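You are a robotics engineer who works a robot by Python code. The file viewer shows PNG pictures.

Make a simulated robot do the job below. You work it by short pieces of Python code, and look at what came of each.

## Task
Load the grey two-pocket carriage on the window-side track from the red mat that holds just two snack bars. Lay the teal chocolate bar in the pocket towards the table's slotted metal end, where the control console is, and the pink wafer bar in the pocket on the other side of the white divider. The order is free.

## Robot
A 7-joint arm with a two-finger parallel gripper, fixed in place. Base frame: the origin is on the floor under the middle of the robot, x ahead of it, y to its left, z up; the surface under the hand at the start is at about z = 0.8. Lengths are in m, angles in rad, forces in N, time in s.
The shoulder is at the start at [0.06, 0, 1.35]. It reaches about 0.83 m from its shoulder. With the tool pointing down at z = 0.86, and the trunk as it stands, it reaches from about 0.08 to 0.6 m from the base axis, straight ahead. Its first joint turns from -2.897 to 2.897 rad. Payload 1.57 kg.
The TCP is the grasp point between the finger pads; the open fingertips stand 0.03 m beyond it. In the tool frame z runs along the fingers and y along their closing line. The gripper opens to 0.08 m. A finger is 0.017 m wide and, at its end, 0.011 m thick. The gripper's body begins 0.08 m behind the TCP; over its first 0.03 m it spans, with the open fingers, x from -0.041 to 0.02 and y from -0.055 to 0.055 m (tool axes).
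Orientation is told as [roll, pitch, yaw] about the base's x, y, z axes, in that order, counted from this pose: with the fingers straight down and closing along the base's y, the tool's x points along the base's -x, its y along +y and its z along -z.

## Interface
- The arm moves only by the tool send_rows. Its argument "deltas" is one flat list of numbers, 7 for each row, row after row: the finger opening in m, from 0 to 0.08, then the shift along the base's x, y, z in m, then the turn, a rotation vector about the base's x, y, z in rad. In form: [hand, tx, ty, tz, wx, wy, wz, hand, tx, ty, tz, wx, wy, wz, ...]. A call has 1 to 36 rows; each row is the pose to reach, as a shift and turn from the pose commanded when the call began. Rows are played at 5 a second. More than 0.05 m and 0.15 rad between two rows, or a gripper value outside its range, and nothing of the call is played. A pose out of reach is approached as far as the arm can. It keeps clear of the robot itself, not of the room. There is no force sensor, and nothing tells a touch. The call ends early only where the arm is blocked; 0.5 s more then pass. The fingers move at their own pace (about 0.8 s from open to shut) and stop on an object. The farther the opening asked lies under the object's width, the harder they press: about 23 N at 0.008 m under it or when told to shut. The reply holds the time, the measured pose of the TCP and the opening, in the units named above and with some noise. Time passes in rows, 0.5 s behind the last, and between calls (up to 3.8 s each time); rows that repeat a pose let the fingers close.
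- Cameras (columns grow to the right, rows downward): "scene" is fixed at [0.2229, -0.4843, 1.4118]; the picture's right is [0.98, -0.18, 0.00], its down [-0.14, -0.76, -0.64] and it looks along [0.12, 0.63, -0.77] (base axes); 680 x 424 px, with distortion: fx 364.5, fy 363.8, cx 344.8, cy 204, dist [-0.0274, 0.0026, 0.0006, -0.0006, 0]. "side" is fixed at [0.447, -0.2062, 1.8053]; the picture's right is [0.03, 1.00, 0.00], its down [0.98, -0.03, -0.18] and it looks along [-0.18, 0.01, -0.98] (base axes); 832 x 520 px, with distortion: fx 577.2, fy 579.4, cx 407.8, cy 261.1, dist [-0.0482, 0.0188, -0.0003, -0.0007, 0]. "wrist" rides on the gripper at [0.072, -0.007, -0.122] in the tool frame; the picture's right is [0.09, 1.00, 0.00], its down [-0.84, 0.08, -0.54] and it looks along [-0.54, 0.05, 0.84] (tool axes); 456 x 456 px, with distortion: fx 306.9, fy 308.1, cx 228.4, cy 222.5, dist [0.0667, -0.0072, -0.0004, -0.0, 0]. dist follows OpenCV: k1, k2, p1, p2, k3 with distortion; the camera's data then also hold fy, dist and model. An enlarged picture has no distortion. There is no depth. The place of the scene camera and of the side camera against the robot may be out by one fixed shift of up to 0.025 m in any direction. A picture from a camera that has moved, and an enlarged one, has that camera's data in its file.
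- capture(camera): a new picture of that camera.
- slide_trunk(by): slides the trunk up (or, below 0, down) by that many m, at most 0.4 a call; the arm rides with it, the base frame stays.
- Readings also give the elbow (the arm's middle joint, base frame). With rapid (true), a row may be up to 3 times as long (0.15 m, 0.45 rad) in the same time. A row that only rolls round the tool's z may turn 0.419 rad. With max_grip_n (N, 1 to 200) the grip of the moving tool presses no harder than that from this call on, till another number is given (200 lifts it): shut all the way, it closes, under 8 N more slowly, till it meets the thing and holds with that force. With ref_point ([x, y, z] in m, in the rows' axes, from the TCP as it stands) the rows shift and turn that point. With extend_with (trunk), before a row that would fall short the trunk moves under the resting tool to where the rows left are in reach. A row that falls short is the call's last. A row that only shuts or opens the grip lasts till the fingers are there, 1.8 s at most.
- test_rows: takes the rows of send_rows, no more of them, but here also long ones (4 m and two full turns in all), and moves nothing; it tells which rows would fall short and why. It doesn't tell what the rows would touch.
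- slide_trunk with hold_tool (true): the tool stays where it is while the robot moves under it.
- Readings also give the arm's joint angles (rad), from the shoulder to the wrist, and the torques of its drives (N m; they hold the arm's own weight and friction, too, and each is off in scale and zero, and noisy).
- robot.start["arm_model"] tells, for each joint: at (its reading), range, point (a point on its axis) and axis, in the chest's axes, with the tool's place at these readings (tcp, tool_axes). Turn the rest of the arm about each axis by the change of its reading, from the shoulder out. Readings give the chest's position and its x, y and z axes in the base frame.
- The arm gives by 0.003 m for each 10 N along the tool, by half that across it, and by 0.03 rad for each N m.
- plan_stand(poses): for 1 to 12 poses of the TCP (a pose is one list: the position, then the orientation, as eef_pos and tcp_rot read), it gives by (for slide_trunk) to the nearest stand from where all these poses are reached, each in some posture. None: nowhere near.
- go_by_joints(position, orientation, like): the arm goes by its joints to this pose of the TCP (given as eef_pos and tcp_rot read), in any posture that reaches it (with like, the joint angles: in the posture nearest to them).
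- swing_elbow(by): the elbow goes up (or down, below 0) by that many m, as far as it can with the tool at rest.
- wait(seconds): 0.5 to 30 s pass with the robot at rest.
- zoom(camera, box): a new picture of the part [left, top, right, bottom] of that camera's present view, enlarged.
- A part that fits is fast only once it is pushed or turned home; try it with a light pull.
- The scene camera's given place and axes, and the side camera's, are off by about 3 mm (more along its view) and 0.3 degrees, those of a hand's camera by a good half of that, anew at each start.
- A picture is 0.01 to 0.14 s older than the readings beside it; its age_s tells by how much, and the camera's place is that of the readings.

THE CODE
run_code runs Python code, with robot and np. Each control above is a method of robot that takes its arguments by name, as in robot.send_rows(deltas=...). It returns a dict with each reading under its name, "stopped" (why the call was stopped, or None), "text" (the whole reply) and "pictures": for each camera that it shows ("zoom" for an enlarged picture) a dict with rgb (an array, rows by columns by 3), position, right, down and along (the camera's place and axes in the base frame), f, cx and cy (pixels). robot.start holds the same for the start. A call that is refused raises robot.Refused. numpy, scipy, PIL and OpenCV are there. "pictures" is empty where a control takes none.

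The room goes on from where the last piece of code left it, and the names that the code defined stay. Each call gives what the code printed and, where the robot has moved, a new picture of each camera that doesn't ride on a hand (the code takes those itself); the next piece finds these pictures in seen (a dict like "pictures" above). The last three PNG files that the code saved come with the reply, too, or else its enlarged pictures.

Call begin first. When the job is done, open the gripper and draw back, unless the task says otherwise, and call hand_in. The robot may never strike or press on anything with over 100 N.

Request:
begin()

```text
The code runs in /workdir/runs/start0.
time: 0.0
eef_pos: [0.4658, -0.1678, 1.1302]
tcp_rot: [-0.001, -0.001, 0.0]
opening: 0.08
joint angles: [-0.367, 1.147, 1.15, 1.709, -1.166, -2.011, -1.157]
joint torques: [-0.23, 9.91, -5.73, 1.81, -0.03, 0.0, -0.04]
elbow: [0.3301, 0.0752, 1.2368]
trunk travel left (down, up): [-0.725, 0.265]
chest position: [-0.0004, -0.0012, 1.3504]
chest axes: [[1.0, -0.0002, 0.0], [0.0002, 1.0, 0.0], [0.0, 0.0, 1.0]]
at 0 s; pictures: scene, side
```

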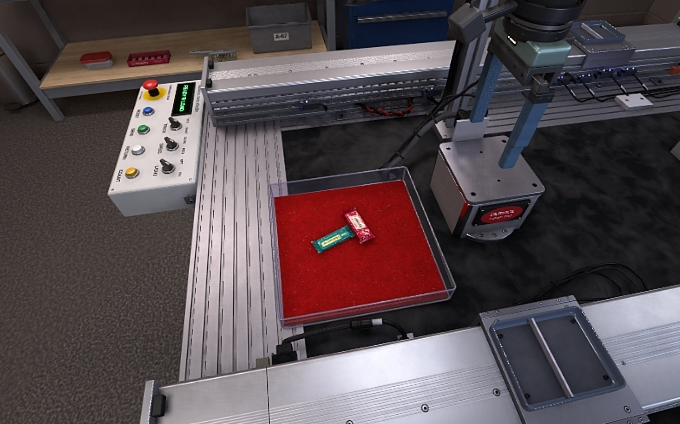

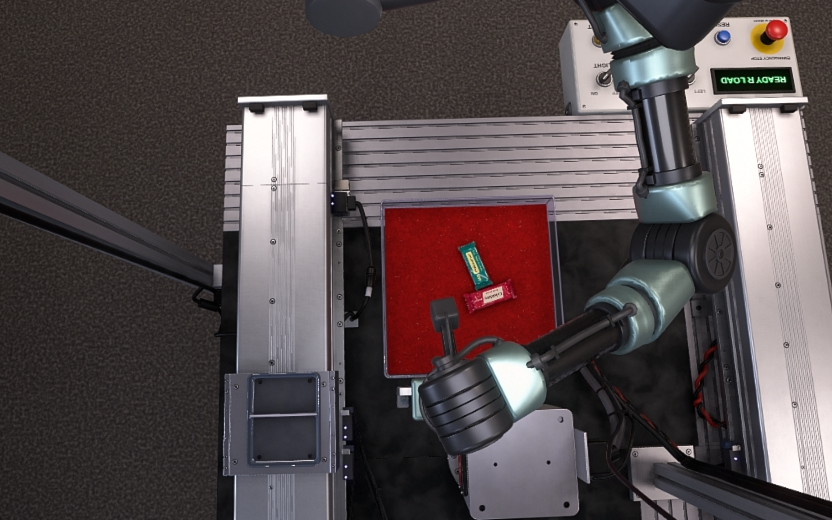

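```python
from PIL import Image
import cv2
print(robot.start.keys())
print(robot.start['arm_model'])
print(robot.start['text'])
def save(p,name,scale=1):
    im=Image.fromarray(p['rgb'])
    if scale!=1: im=im.resize((int(im.width*scale),int(im.height*scale)),Image.LANCZOS)
    im.save(name)
r=robot.capture(camera='wrist'); save(r['pictures']['wrist'],'w.png',2)
print({k:v for k,v in r['pictures']['wrist'].items() if k!='rgb'})
r=robot.zoom(camera='scene',box=[480,0,680,125]); save(r['pictures']['zoom'],'z1.png')
print({k:v for k,v in r['pictures']['zoom'].items() if k!='rgb'})
r=robot.zoom(camera='scene',box=[460,280,680,424]); save(r['pictures']['zoom'],'z2.png')
```

```text
dict_keys(['stopped', 'text', 'time', 'eef_pos', 'tcp_rot', 'opening', 'joint angles', 'joint torques', 'elbow', 'trunk travel left (down, up)', 'chest position', 'chest axes', 'pictures', 'arm_model'])
{'at': [-0.36739, 1.14633, 1.15052, 1.70938, -1.16571, -2.0101, -1.15803], 'range': [[-2.86234, 2.86234], [-1.15192, 2.16421], [-2.56563, 2.56563], [0.03491, 2.56563], [-2.86234, 2.86234], [-2.00713, 2.00713], [-3.00197, 3.00197]], 'point': [[0.06, 0.0, 0.09], [0.06, 0.0, 0.0], [0.1365, 0.0295, -0.0371], [0.3298, 0.0742, -0.1123], [0.3921, 0.0011, -0.0823], [0.4661, -0.1681, 0.0044], [0.4661, -0.1681, -0.0656]], 'axis': [[0.0, 0.0, -1.0], [0.3592, -0.9333, 0.0], [0.8504, 0.3273, -0.4119], [-0.2044, -0.5158, -0.832], [0.3626, -0.8294, 0.4251], [-0.9162, -0.4006, -0.0002], [0.0001, 0.0002, -1.0]], 'slides': [False, False, False, False, False, False, False], 'tcp': [0.4661, -0.168, -0.2206], 'tool_axes': [[-1.0, 0.0006, -0.0001], [0.0006, 1.0, 0.0002], [0.0001, 0.0002, -1.0]]}
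time: 0.0
eef_pos: [0.4658, -0.1678, 1.1302]
tcp_rot: [-0.001, -0.001, 0.0]
opening: 0.08
joint angles: [-0.367, 1.147, 1.15, 1.709, -1.166, -2.011, -1.157]
joint torques: [-0.23, 9.91, -5.73, 1.81, -0.03, 0.0, -0.04]
elbow: [0.3301, 0.0752, 1.2368]
trunk travel left (down, up): [-0.725, 0.265]
chest position: [-0.0004, -0.0012, 1.3504]
chest axes: [[1.0, -0.0002, 0.0], [0.0002, 1.0, 0.0], [0.0, 0.0, 1.0]]
{'position': array([ 0.3955, -0.1749,  1.2515]), 'right': array([-9.140e-02,  9.958e-01,  7.000e-04]), 'down': array([0.8368, 0.0764, 0.5422]), 'along': array([ 0.5398,  0.0502, -0.8403]), 'f': 306.9, 'cx': 228.4, 'cy': 222.5, 'fy': 308.1, 'dist': array([ 0.0667, -0.0072, -0.0004, -0.    ,  0.    ]), 'model': 'radial', 'age_s': 0.021}
{'position': array([ 0.2229, -0.4843,  1.4118]), 'right': array([ 0.9835, -0.1809,  0.    ]), 'down': array([-0.1391, -0.7563, -0.6392]), 'along': array([ 0.1156,  0.6287, -0.769 ]), 'f': 1171.3, 'cx': -435.4, 'cy': 679.3, 'age_s': 0.039}
at 0 s; pictures: w.png, z1.png, z2.png
```

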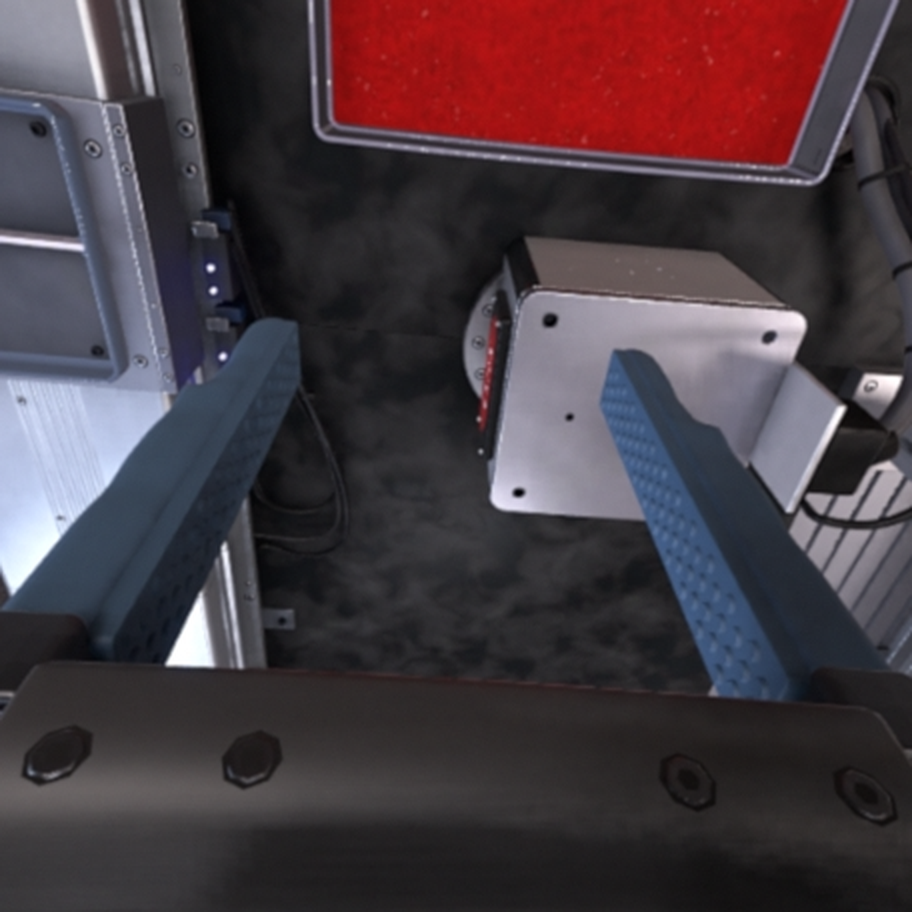

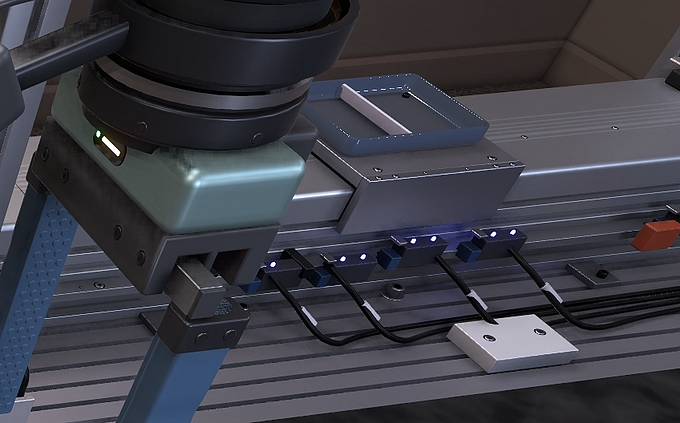

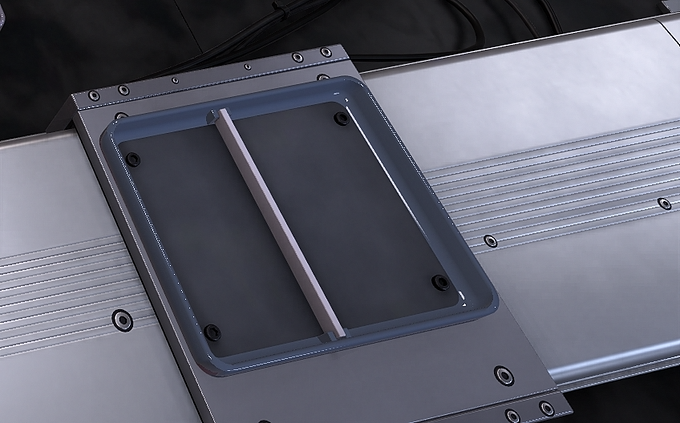

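```python
def ray(p,u,v):
    fx=p['f']; fy=p.get('fy',fx)
    if 'dist' in p and p['dist'] is not None:
        K=np.array([[fx,0,p['cx']],[0,fy,p['cy']],[0,0,1.]])
        x,y=cv2.undistortPoints(np.array([[[u,v]]],float),K,np.array(p['dist'],float))[0,0]
    else:
        x,y=(u-p['cx'])/fx,(v-p['cy'])/fy
    d=np.array(p['right'])*x+np.array(p['down'])*y+np.array(p['along'])
    return np.array(p['position'],float),d/np.linalg.norm(d)
def onz(p,u,v,z):
    o,d=ray(p,u,v); return o+d*(z-o[2])/d[2]
def tri(obs):
    A=np.zeros((3,3));b=np.zeros(3);rs=[]
    for p,u,v in obs:
        o,d=ray(p,u,v); M=np.eye(3)-np.outer(d,d); A+=M;b+=M@o; rs.append((o,M))
    X=np.linalg.solve(A,b)
    return X,[float(np.linalg.norm(M@(X-o))) for o,M in rs]
def proj(p,X):
    d=np.array(X)-np.array(p['position'])
    c=np.array([d@p['right'],d@p['down'],d@p['along']])
    fx=p['f']; fy=p.get('fy',fx)
    K=np.array([[fx,0,p['cx']],[0,fy,p['cy']],[0,0,1.]])
    dist=np.array(p.get('dist',np.zeros(5)),float)
    return cv2.projectPoints(c[None],np.zeros(3),np.zeros(3),K,dist)[0][0,0]
np.set_printoptions(precision=4,suppress=True)
S=robot.start['pictures']['scene']; D=robot.start['pictures']['side']
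print({k:v for k,v in S.items() if k!='rgb'})
print({k:v for k,v in D.items() if k!='rgb'})
print('teal',tri([(S,333,239),(D,475,265)]))
print('pink',tri([(S,359,225),(D,490,296)]))
print('div1',tri([(S,532,318),(D,317,414)]))
print('div2',tri([(S,570,396),(D,250,415)]))
zs1=robot.zoom(camera='scene',box=[295,195,395,265])['pictures']['zoom']; save(zs1,'z1.png')
zd1=robot.zoom(camera='side',box=[420,228,560,328])['pictures']['zoom']; save(zd1,'z2.png')
zd2=robot.zoom(camera='side',box=[195,360,385,490])['pictures']['zoom']; save(zd2,'z3.png')
```

```text
{'position': array([ 0.2229, -0.4843,  1.4118]), 'right': array([ 0.9835, -0.1809,  0.    ]), 'down': array([-0.1391, -0.7563, -0.6392]), 'along': array([ 0.1156,  0.6287, -0.769 ]), 'f': 364.5, 'cx': 344.8, 'cy': 204.0, 'fy': 363.8, 'dist': array([-0.0274,  0.0026,  0.0006, -0.0006,  0.    ]), 'model': 'radial', 'age_s': 0.039}
{'position': array([ 0.447 , -0.2062,  1.8053]), 'right': array([0.0282, 0.9996, 0.    ]), 'down': array([ 0.9834, -0.0277, -0.1794]), 'along': array([-0.1793,  0.0051, -0.9838]), 'f': 577.2, 'cx': 407.8, 'cy': 261.1, 'fy': 579.4, 'dist': array([-0.0482,  0.0188, -0.0003, -0.0007,  0.    ]), 'model': 'radial', 'age_s': 0.021}
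teal (array([ 0.2751, -0.0835,  0.8176]), [0.002167133075102882, 0.002167133075102948])
pink (array([ 0.331 , -0.061 ,  0.8206]), [0.0013071840014250112, 0.0013071840014251255])
div1 (array([ 0.5108, -0.3401,  0.9338]), [0.0018502888903012458, 0.0018502888903010233])
div2 (array([ 0.5099, -0.4391,  0.9309]), [0.002414834358441742, 0.002414834358441602])
at 0 s; pictures: z1.png, z2.png, z3.png
```

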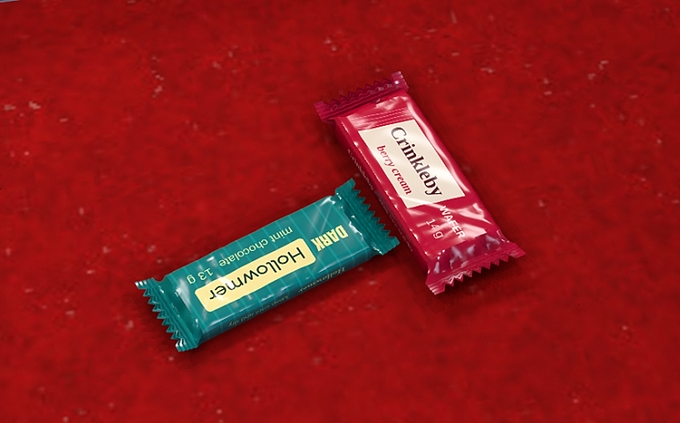

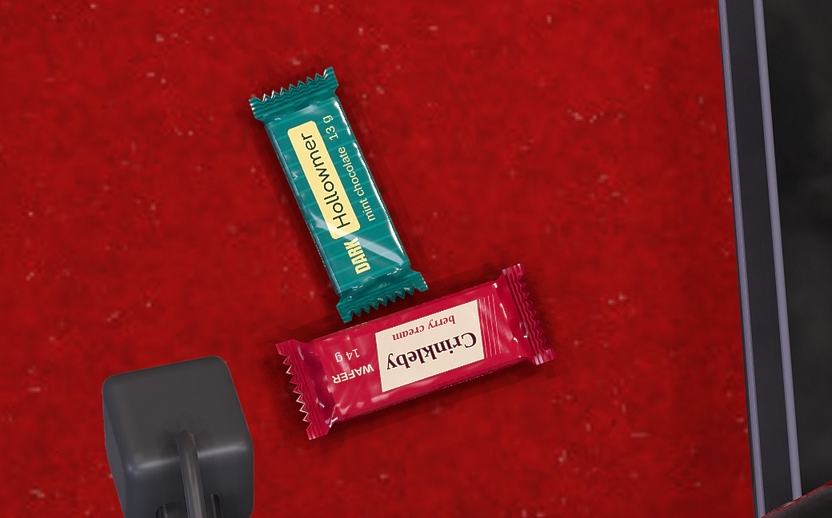

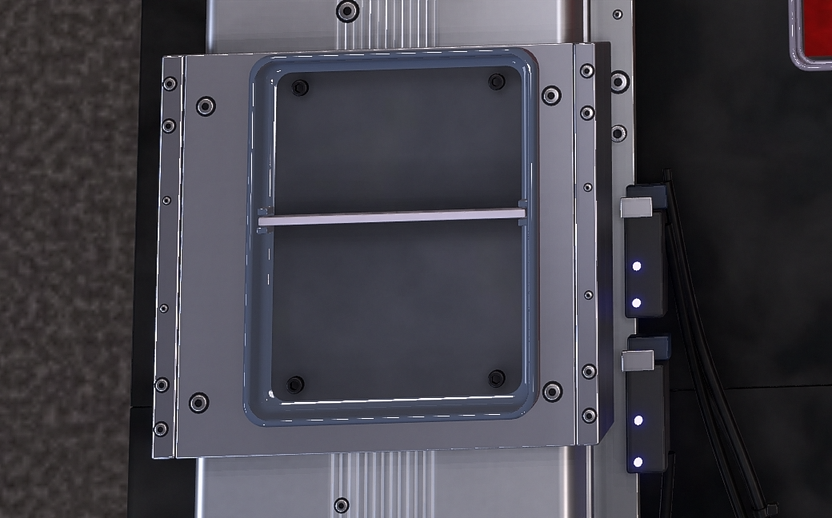

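```python
print('box corner',tri([(S,510,136),(D,571,409)]))
print('box corner',tri([(S,439,143),(D,571,409)]))
print('box corner',tri([(S,545,190),(D,473,517)]))
print('box corner',tri([(S,510,136),(D,578,516)]))
print('tray corner',tri([(S,280,322),(D,382,201)]))
print('tray corner',tri([(S,455,289),(D,384,378)]))
print('tray corner',tri([(S,270,184),(D,554,198)]))
for P in ([[0.275,-0.083,0.84,0,0,0.37]],[[0.331,-0.06,0.84,0,0,-1.27]],[[0.48,-0.39,0.95,0,0,-1.57],[0.545,-0.39,0.95,0,0,-1.57],[0.545,-0.39,1.05,0,0,-1.57]],
   [[0.275,-0.083,0.84,0,0,0.37],[0.331,-0.06,0.84,0,0,-1.27],[0.48,-0.39,0.95,0,0,-1.57],[0.545,-0.39,0.95,0,0,-1.57],[0.545,-0.39,1.05,0,0,-1.57],[0.275,-0.083,1.05,0,0,0.37]]):
    print(robot.plan_stand(poses=P)['text'])
print(robot.test_rows(deltas=[0.08,-0.14,0.08,0,0,0,0, 0.08,-0.14,0.08,-0.13,0,0,0])['text'])
```

```text
box corner (array([ 0.5433, -0.0324,  1.0289]), [0.05196973830658275, 0.05196973830658274])
box corner (array([0.515 , 0.0369, 0.9243]), [0.0021785403413325144, 0.002178540341332412])
box corner (array([ 0.6646, -0.1162,  0.9198]), [0.0013911297880388684, 0.001391129788038771])
box corner (array([0.6692, 0.0359, 0.9219]), [8.07795171446476e-05, 8.077951714472081e-05])
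tray corner (array([ 0.163 , -0.2424,  0.8405]), [0.0015642061244341972, 0.0015642061244341846])
tray corner (array([ 0.4611, -0.2428,  0.846 ]), [0.004141419142884895, 0.004141419142884901])
tray corner (array([0.1662, 0.0549, 0.8504]), [0.003791440713556174, 0.0037914407135562055])
by: 0.0
by: 0.0
by: None
by: None
every row is in reach
at 0 s; pictures: scene, side
```

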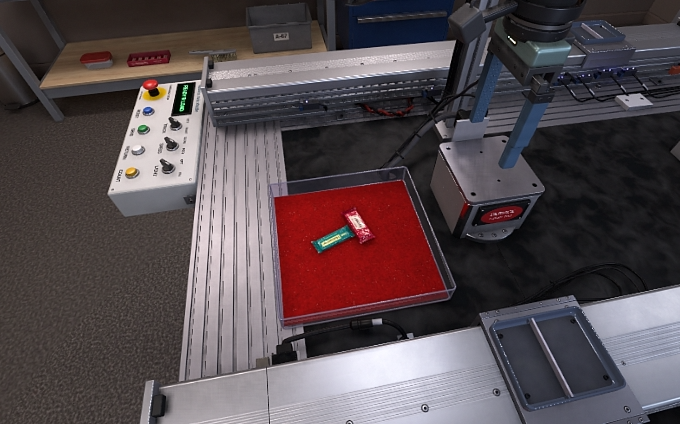

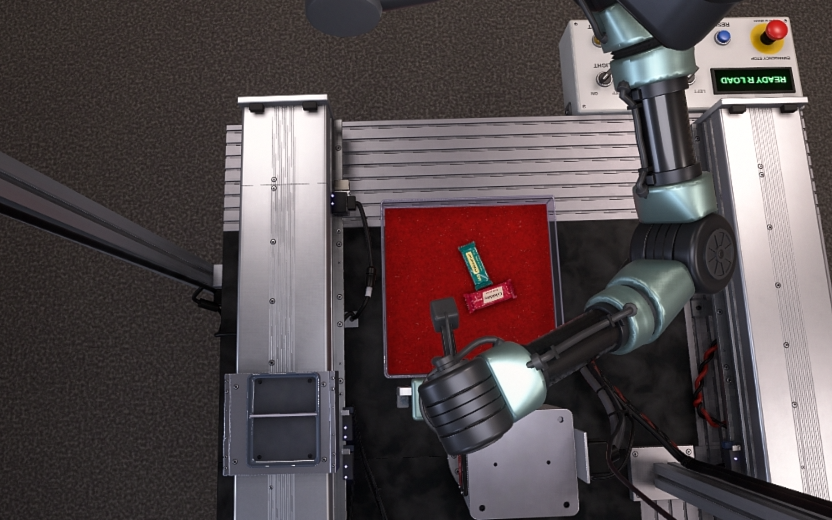

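```python
from scipy.spatial.transform import Rotation as Rot, Slerp
R0=np.diag([-1.,1,-1])
state={'r':robot.start}
def Rof(rpy): return Rot.from_euler('xyz',rpy).as_matrix()@R0
def rpyof(R): return Rot.from_matrix(R@R0).as_euler('xyz')
def cur():
    r=state['r']; return np.array(r['eef_pos']),Rof(r['tcp_rot'])
def RL(yaw,lean):  # lean>0: wrist tips away from the camera side (deg)
    return Rot.from_euler('z',yaw,degrees=True).as_matrix()@Rot.from_euler('y',lean,degrees=True).as_matrix()@R0
cmd={'p':np.array([0.4661,-0.168,1.13]),'R':Rof([0,0,0]),'g':0.08}
def rows_to(wps,g,step=0.025,astep=0.08,start=None):
    p0,Rs=(cmd['p'],cmd['R']) if start is None else start
    pa,Ra=p0,Rs; rows=[]
    for p,R in wps:
        p=np.array(p,float)
        rv=Rot.from_matrix(R@Ra.T).as_rotvec()
        n=max(1,int(np.ceil(max(np.linalg.norm(p-pa)/step,np.linalg.norm(rv)/astep))))
        for i in range(1,n+1):
            t=i/n
            rows.append((pa+(p-pa)*t,Rot.from_rotvec(rv*t).as_matrix()@Ra))
        pa,Ra=p,R
    return rows
def flat(rows,g,p0,Rs):
    out=[]
    for p,R in rows: out+= [g]+list(p-p0)+list(Rot.from_matrix(R@Rs.T).as_rotvec())
    return [float(x) for x in out]
def show(r):
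    print('t',r['time'],'pos',r['eef_pos'],'rot',r['tcp_rot'],'open',r['opening'],'stopped',r['stopped'])
    print('  q',r['joint angles'],'elbow',r['elbow'],'chest',r['chest position'],'tq',r['joint torques'])
def move(wps,g=None,step=0.025,astep=0.08,hold=1,**kw):
    if g is None: g=cmd['g']
    rows=rows_to(wps,g,step,astep); rows+= [rows[-1]]*hold
    while rows:
        ch,rows=rows[:36],rows[36:]
        r=robot.send_rows(deltas=flat(ch,g,cmd['p'],cmd['R']),**kw)
        state['r']=r; cmd['g']=g
        p,R=cur()
        e=np.linalg.norm(p-ch[-1][0]); ea=np.linalg.norm(Rot.from_matrix(R@ch[-1][1].T).as_rotvec())
        if r['stopped'] or e>0.004 or ea>0.03:
            print('!!! short',e,ea,r['text']); cmd['p'],cmd['R']=p,R; return r
        cmd['p'],cmd['R']=ch[-1]
    show(r); return r
def test(wps):
    rows=[(np.array(p,float),R) for p,R in wps]
    print(robot.test_rows(deltas=flat(rows,cmd['g'],cmd['p'],cmd['R']))['text'])
W=[]
def wrist(name='w.png',scale=2):
    p=robot.capture(camera='wrist')['pictures']['wrist']; W.append(p); save(p,name,scale); print('W',len(W)-1,p['position']); return p
move([([0.33,-0.09,1.11],RL(0,0)),([0.27,-0.08,1.0],RL(0,0))])
wrist()
```

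```text
t 3.0 pos [0.2684, -0.0795, 0.9979] rot [-0.001, -0.001, 0.0] open 0.08 stopped None
  q [-0.981, 1.265, 2.021, 2.463, -1.033, -1.543, -1.559] elbow [0.2398, 0.2218, 1.2463] chest [-0.0005, -0.0012, 1.3503] tq [-0.33, 5.68, -4.85, 2.75, -0.08, 0.0, -0.04]
W 0 [ 0.1967 -0.0861  1.1203]
at 3 s; pictures: scene, side, w.png
```

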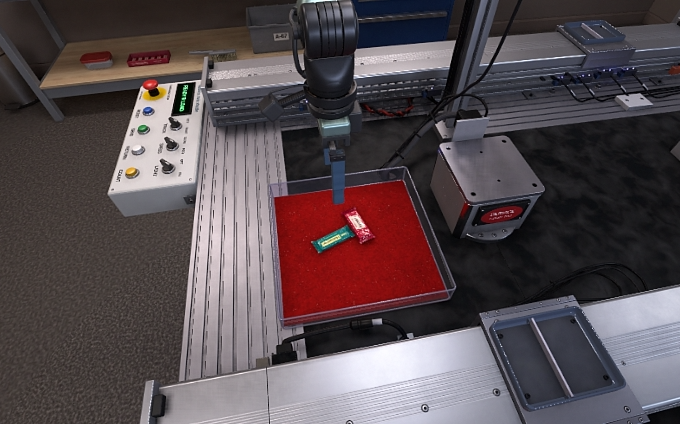

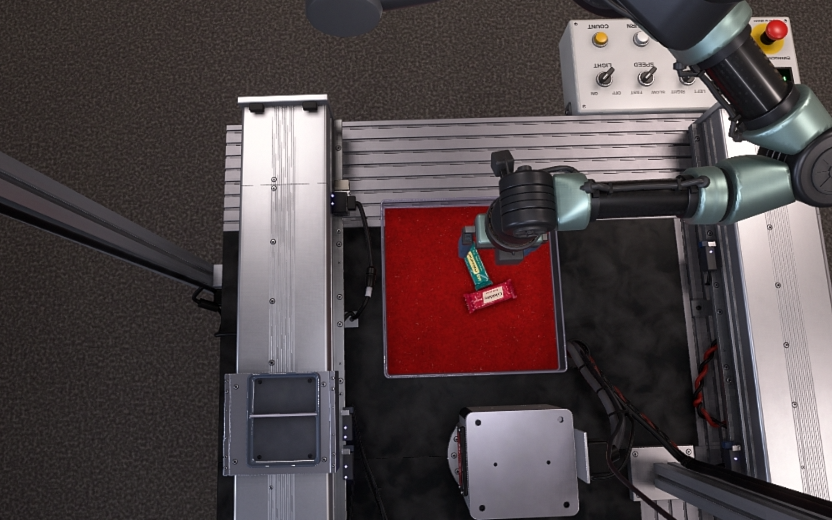

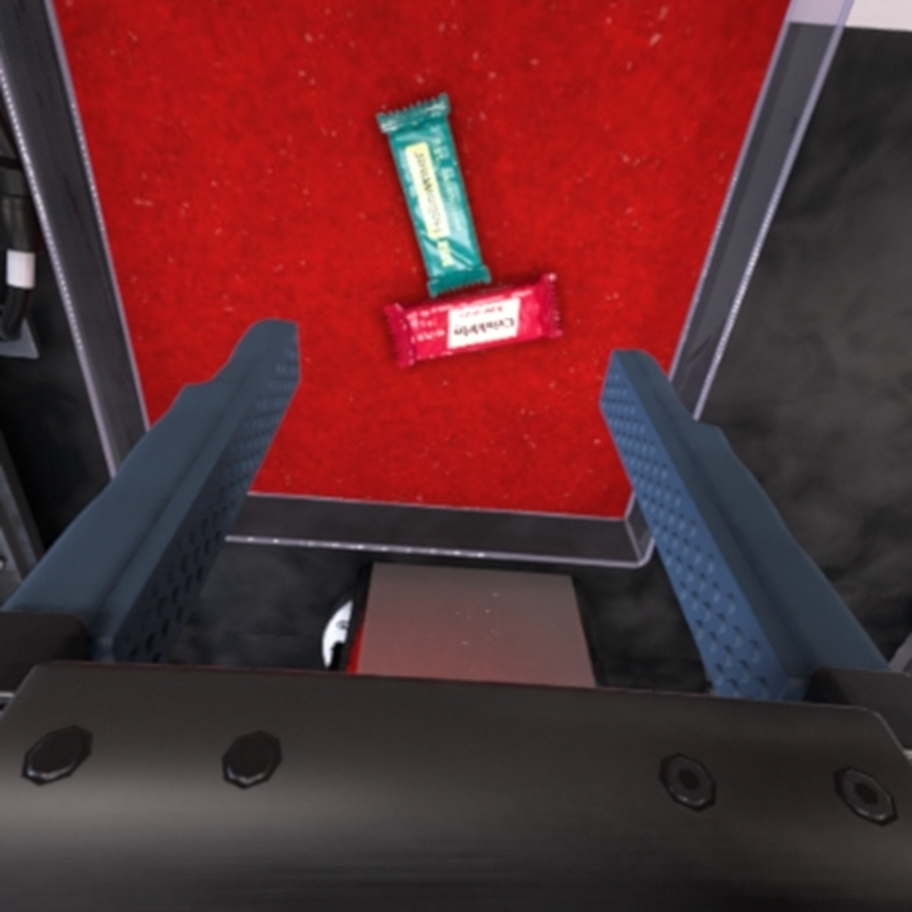

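```python
Z={}
def wz(key,X,half=90,name=None,cam='wrist'):
    p=robot.capture(camera=cam)['pictures'][cam]
    u,v=proj(p,X); H,Wd=p['rgb'].shape[:2]
    hx=half; hy=half*H/Wd
    l=int(np.clip(u-hx,0,Wd-2*hx)); t=int(np.clip(v-hy,0,H-2*hy))
    z=robot.zoom(camera=cam,box=[l,t,int(l+2*hx),int(t+2*hy)])['pictures']['zoom']
    Z[key]=z; save(z,name or key+'.png',2 if cam=='wrist' else 1); print(key,z['rgb'].shape,z['position'],z['f']); return z
C=[0.29,-0.08,0.815]
wz('a',C,80)
move([([0.27,-0.18,0.99],RL(0,0))]); wz('b',C,80)
move([([0.24,0.0,0.99],RL(0,0))]); wz('c',C,80)
```

```text
a (456, 456, 3) [ 0.1967 -0.0861  1.1203] 879.0
t 4.4 pos [0.2703, -0.1817, 0.9888] rot [0.003, 0.0, 0.0] open 0.08 stopped None
  q [-0.571, 1.107, 1.887, 2.265, -1.021, -1.648, -1.747] elbow [0.2984, 0.1197, 1.2059] chest [-0.0003, -0.0014, 1.3501] tq [-0.86, 6.01, -4.77, 2.81, 0.01, 0.06, -0.02]
b (456, 456, 3) [ 0.1982 -0.188   1.1103] 893.3
!!! short 0.012027052839328502 0.009055384765430498 time: 6.5
eef_pos: [0.2428, -0.0116, 0.9885]
tcp_rot: [0.0, 0.009, -0.001]
opening: 0.08
joint angles: [-1.26, 1.415, 2.189, 2.562, -0.967, -1.384, -1.408]
joint torques: [-0.15, 5.59, -4.83, 2.45, -0.11, -0.05, 0.1]
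elbow: [0.1723, 0.2718, 1.285]
out of reach, approached as far as the arm can: row 8 (row 8: joint 4 at its end (1 is at the shoulder); short by 0.012 m and 0.0 rad)
joints allow a turn about the tool's z of: [4.887, -2.094]
trunk travel left (down, up): [-0.725, 0.265]
chest position: [0.0006, -0.0009, 1.3492]
chest axes: [[1.0, 0.0, -0.0002], [0.0, 1.0, 0.0002], [0.0002, -0.0002, 1.0]]
c (456, 456, 3) [ 0.1734 -0.0193  1.1098] 887.4
at 6 s; pictures: scene, side, a.png, b.png, c.png
```

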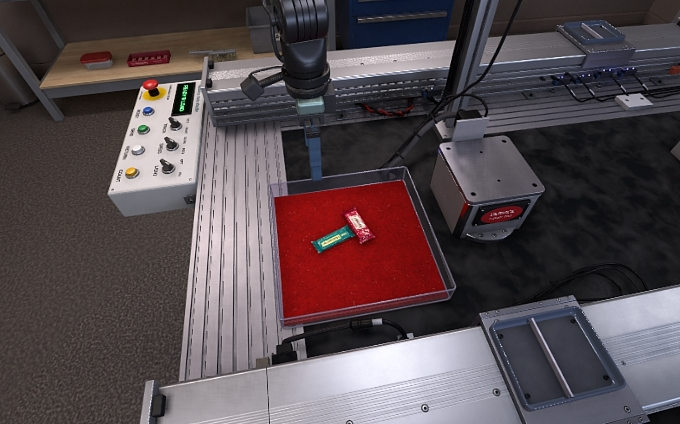

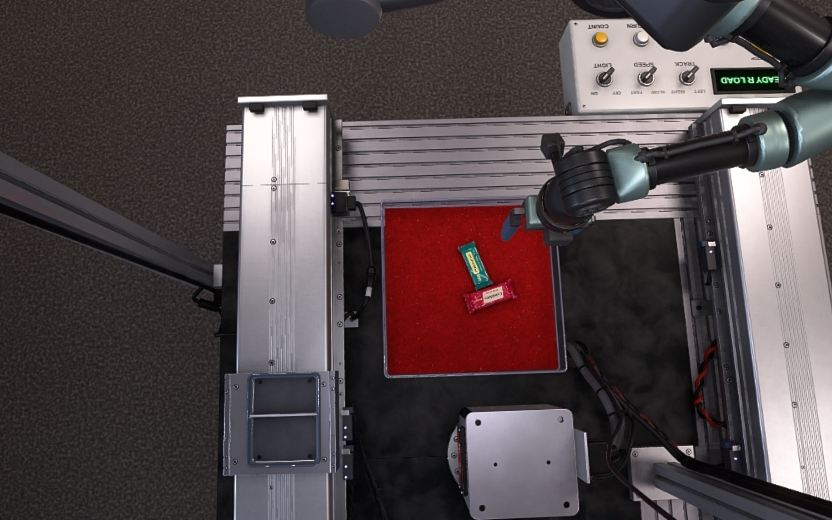

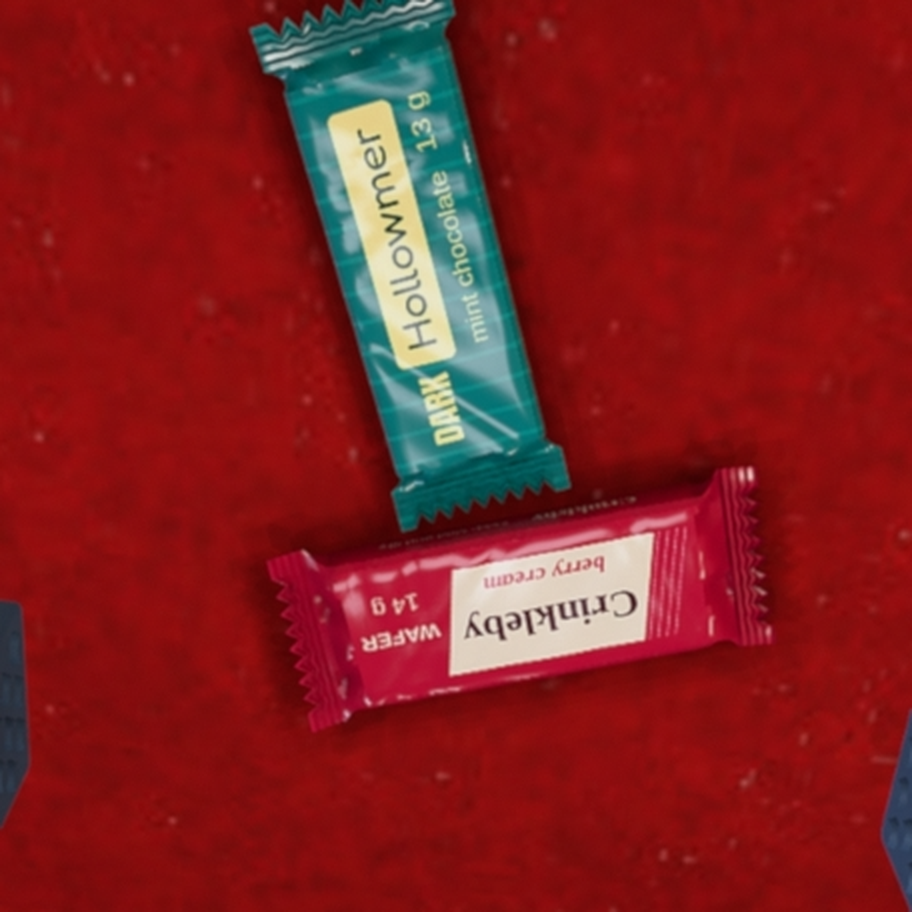

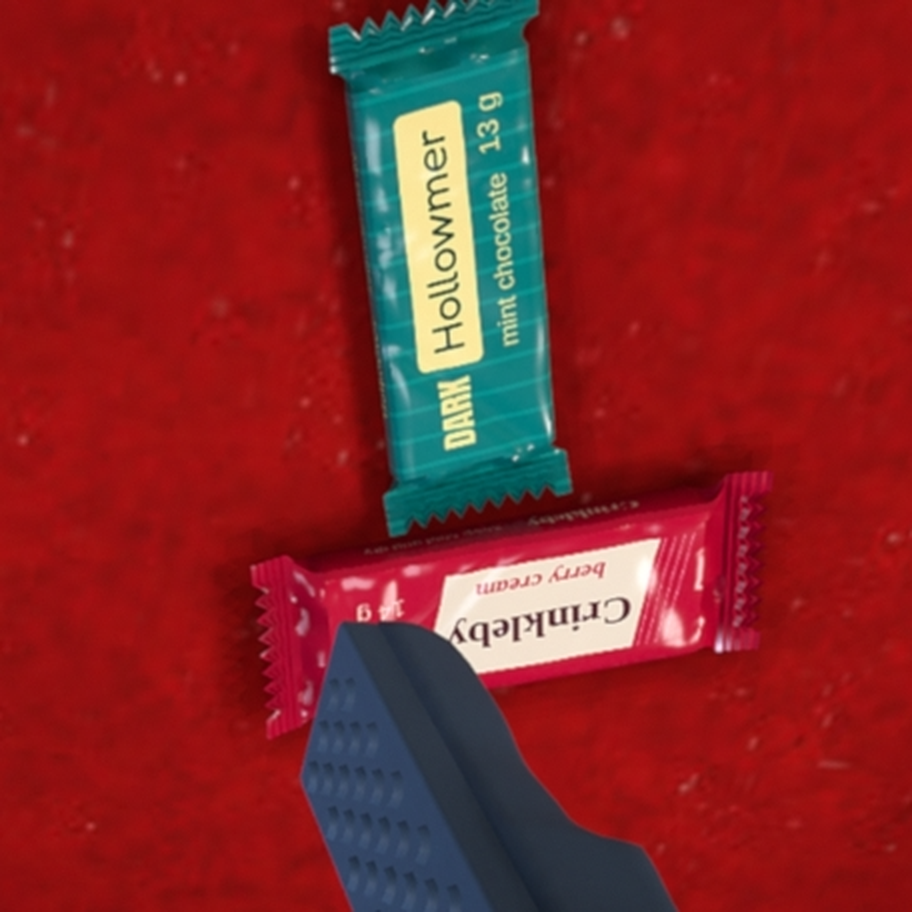

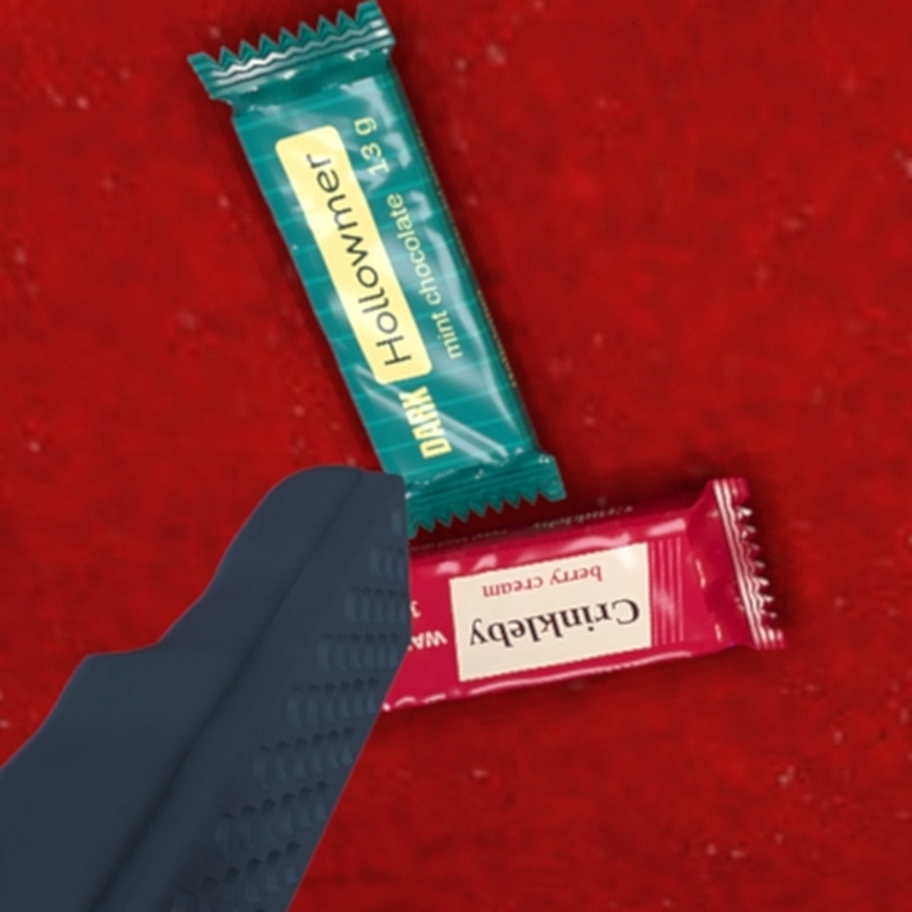

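```python
def T(pts): return tri([(Z[k],(u-0.5)/2,(v-0.5)/2) for k,(u,v) in pts.items()])
F={
'pl1':dict(a=(452,570),b=(446,576),c=(449,579)),
'pl2':dict(a=(654,533),b=(660,539),c=(647,543)),
'pl3':dict(a=(645,639),b=(631,646),c=(652,648)),
'pl4':dict(a=(449,676),c=(461,681)),
'tealD':dict(a=(438,445),b=(447,451),c=(425,459)),
'tealg':dict(a=(418,100),b=(489,101),c=(365,126)),
'speck1':dict(a=(172,820),b=(91,826)),
'speck2':dict(a=(39,436),b=(23,439),c=(21,451)),
'speck3':dict(a=(259,183),b=(294,183)),
'speck4':dict(a=(663,855),c=(708,849)),
'speck5':dict(a=(748,783),c=(786,778)),
'tc1':dict(a=(250,29),b=(329,28),c=(188,56)),
'tc3':dict(a=(570,489),b=(572,492),c=(566,498)),
'tc4':dict(a=(401,531),b=(391,535)),
'pc1':dict(a=(266,559),b=(251,565)),
'pc2':dict(a=(753,466),b=(772,472),c=(746,478)),
'pc3':dict(a=(772,643),b=(759,648),c=(785,648)),
'pc4':dict(a=(312,731),b=(268,739)),
}
X={}
for k,v in F.items():
    X[k],e=T(v); print(k,X[k],np.round(e,4))
G={'pl1':((452,328)[::1],),}
print('fixed cams')
for k,(s,d) in {'pl2':((360,131),(478,299)),'pl3':((410,118),(485,358)),'pl4':((466,196),(382,392)),'pl1':((408,208),(375,332)),'tc1':((181,351),(249,100)),'tc3':((353,179),(427,289))}.items():
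    Y,e=tri([(zs1,*s),(zd1,*d)]); print(k,Y,np.round(e,4),X[k]-Y)
```

```text
pl1 [ 0.3092 -0.0801  0.8219] [0.0005 0.0005 0.0008]
pl2 [ 0.2993 -0.0454  0.8219] [0.0006 0.0005 0.0008]
pl3 [ 0.3192 -0.0441  0.822 ] [0.0006 0.0006 0.0011]
pl4 [ 0.3287 -0.0784  0.824 ] [0.0005 0.0005]
tealD [ 0.2887 -0.0843  0.818 ] [0.0007 0.0005 0.001 ]
tealg [ 0.2352 -0.0917  0.8167] [0.0006 0.0006 0.001 ]
speck1 [ 0.3713 -0.1311  0.8086] [0. 0.]
speck2 [ 0.2949 -0.1546  0.8137] [0.0013 0.0009 0.0015]
speck3 [ 0.2507 -0.1168  0.8072] [0. 0.]
speck4 [ 0.3668 -0.0326  0.8154] [0.0003 0.0003]
speck5 [ 0.3499 -0.0183  0.8142] [0.0002 0.0002]
tc1 [ 0.2276 -0.1182  0.8164] [0.0005 0.0006 0.0009]
tc3 [ 0.2946 -0.0604  0.8161] [0.0004 0.0006 0.0008]
tc4 [ 0.305  -0.0893  0.8148] [0.0001 0.0001]
pc1 [ 0.3117 -0.113   0.817 ] [0. 0.]
pc2 [ 0.2869 -0.0293  0.819 ] [0.0005 0.0004 0.0008]
pc3 [ 0.3184 -0.0203  0.8198] [0.0003 0.0006 0.0008]
pc4 [ 0.3444 -0.1033  0.8182] [0.0001 0.0001]
fixed cams
pl2 [ 0.3139 -0.0394  0.8242] [0.0019 0.0019] [-0.0146 -0.006  -0.0024]
pl3 [ 0.3326 -0.0377  0.8243] [0.0031 0.0031] [-0.0134 -0.0064 -0.0023]
pl4 [ 0.3435 -0.0725  0.8241] [0.0023 0.0023] [-0.0149 -0.0059 -0.0002]
pl1 [ 0.3237 -0.0739  0.8243] [0.0022 0.0022] [-0.0144 -0.0062 -0.0024]
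tc1 [ 0.2432 -0.1117  0.8194] [0.0023 0.0023] [-0.0156 -0.0065 -0.0029]
tc3 [ 0.309  -0.0551  0.8189] [0.0023 0.0023] [-0.0144 -0.0053 -0.0028]
at 6 s; pictures: none, as the robot has not moved
```

```python
def projN(p,Xs):
    d=Xs-np.array(p['position'])
    c=np.stack([d@p['right'],d@p['down'],d@p['along']],-1)
    x=c[...,0]/c[...,2]; y=c[...,1]/c[...,2]
    if 'dist' in p:
        k1,k2,p1,p2,k3=p['dist']; r2=x*x+y*y; s=1+k1*r2+k2*r2**2
        x,y=x*s+2*p1*x*y+p2*(r2+2*x*x),y*s+p1*(r2+2*y*y)+2*p2*x*y
    return (x*p['f']+p['cx']).astype(np.float32),(y*p.get('fy',p['f'])+p['cy']).astype(np.float32)
def ortho(p,x0,x1,y0,y1,z,res=0.0002,sh=np.zeros(3)):
    xs=np.arange(x0,x1,res); ys=np.arange(y0,y1,res)
    Xs=np.stack(list(np.meshgrid(xs,ys,indexing='ij'))+[np.full((len(xs),len(ys)),z)],-1)
    u,v=projN(p,Xs-sh); return cv2.remap(p['rgb'],u,v,cv2.INTER_CUBIC)
def hp(im):
    g=im.astype(np.float32).sum(2); return cv2.GaussianBlur(g,(0,0),1.5)-cv2.GaussianBlur(g,(0,0),10)
def zfit(pa,pb,box,z0):
    best=[]
    for z in np.arange(z0-0.012,z0+0.012,0.0005):
        A=hp(ortho(pa,*box,z)); B=hp(ortho(pb,*box,z))
        m=cv2.matchTemplate(A[:,10:-10],B[15:-15,10:-10],cv2.TM_CCOEFF_NORMED)
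        best.append((round(float(m.max()),3),round(z,4),int(m.argmax())-15))
    return max(best)
for box in [(0.24,0.28,-0.065,-0.03),(0.24,0.29,-0.145,-0.12),(0.34,0.38,-0.045,-0.015),(0.24,0.29,-0.10,-0.08),(0.305,0.325,-0.065,-0.04)]:
    print(box,zfit(Z['a'],Z['b'],box,0.815),zfit(Z['a'],Z['c'],box,0.815),zfit(Z['b'],Z['c'],box,0.815))
zs2=robot.zoom(camera='scene',box=[460,280,680,424])['pictures']['zoom']
SH=np.array([-0.0145,-0.006,-0.002])
for k,(s,d) in {'bolt nearcon +y':((133,159),(497,81)),'bolt nearcon -y':((212,332),(300,87)),'bolt far +y':((342,118),(497,378)),'bolt far -y':((440,282),(295,384)),
  'div +y':((222,109),(525,213)),'div -y':((340,331),(259,221)),'plate bolt':((504,375),(199,402)),'plate2':((326,52),(589,415)),'plate3':((94,95),(587,70))}.items():
    Y,e=tri([(zs2,*s),(zd2,*d)]); print(k,Y+SH,np.round(e,4))
```

```text
(0.24, 0.28, -0.065, -0.03) (0.967, np.float64(0.808), 0) (0.971, np.float64(0.8115), -6) (0.968, np.float64(0.8095), -7)
(0.24, 0.29, -0.145, -0.12) (0.965, np.float64(0.808), -1) (0.966, np.float64(0.8115), -6) (0.969, np.float64(0.8095), -7)
(0.34, 0.38, -0.045, -0.015) (0.813, np.float64(0.827), 11) (0.988, np.float64(0.8115), -5) (0.563, np.float64(0.8095), -6)
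(0.24, 0.29, -0.1, -0.08) (0.861, np.float64(0.8155), -1) (0.807, np.float64(0.819), -6) (0.857, np.float64(0.817), -7)
(0.305, 0.325, -0.065, -0.04) (0.976, np.float64(0.8205), 0) (0.963, np.float64(0.8235), -6) (0.958, np.float64(0.8215), -7)
bolt nearcon +y [ 0.4478 -0.3583  0.9224] [0.002 0.002]
bolt nearcon -y [ 0.4481 -0.4335  0.9213] [0.002 0.002]
bolt far +y [ 0.5565 -0.358   0.9228] [0.0017 0.0017]
bolt far -y [ 0.5567 -0.4333  0.9219] [0.0018 0.0018]
div +y [ 0.4963 -0.3461  0.9315] [0.002 0.002]
div -y [ 0.4962 -0.4446  0.9323] [0.0025 0.0025]
plate bolt [ 0.563  -0.4703  0.9174] [0.0016 0.0016]
plate2 [ 0.5711 -0.3242  0.9194] [0.0018 0.0018]
plate3 [ 0.4446 -0.3243  0.9195] [0.0021 0.0021]
at 6 s; pictures: 026_zoom.png
```

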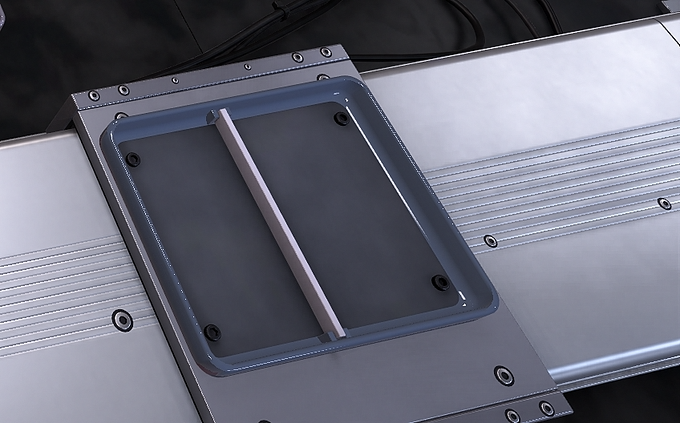

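```python
from PIL import ImageDraw
def grid(p,box,z,name,res=0.0002,sh=np.zeros(3),gain=1.0):
    x0,x1,y0,y1=box
    a=ortho(p,*box,z,res,sh)
    a=np.clip(255*(a/255.)**(1/gain),0,255).astype(np.uint8)
    im=Image.fromarray(a); d=ImageDraw.Draw(im,'RGBA')
    for x in np.arange(np.ceil(x0*100)/100,x1,0.01):
        r=(x-x0)/res; d.line([(0,r),(im.width,r)],fill=(0,255,0,60)); d.text((2,r),'%.2f'%x,fill=(255,255,0,255))
    for y in np.arange(np.ceil(y0*100)/100,y1,0.01):
        c=(y-y0)/res; d.line([(c,0),(c,im.height)],fill=(0,255,0,60)); d.text((c+1,12),'%.2f'%y,fill=(255,255,0,255))
    im.save(name)
CB=(0.42,0.59,-0.47,-0.32)
grid(zd2,CB,0.9205,'g1.png',sh=SH,gain=1.5)
grid(zs2,CB,0.9205,'g2.png',sh=SH,gain=1.5)
grid(zs2,CB,0.932,'g3.png',sh=SH,gain=1.5)
```

```text
at 6 s; pictures: g1.png, g2.png, g3.png
```

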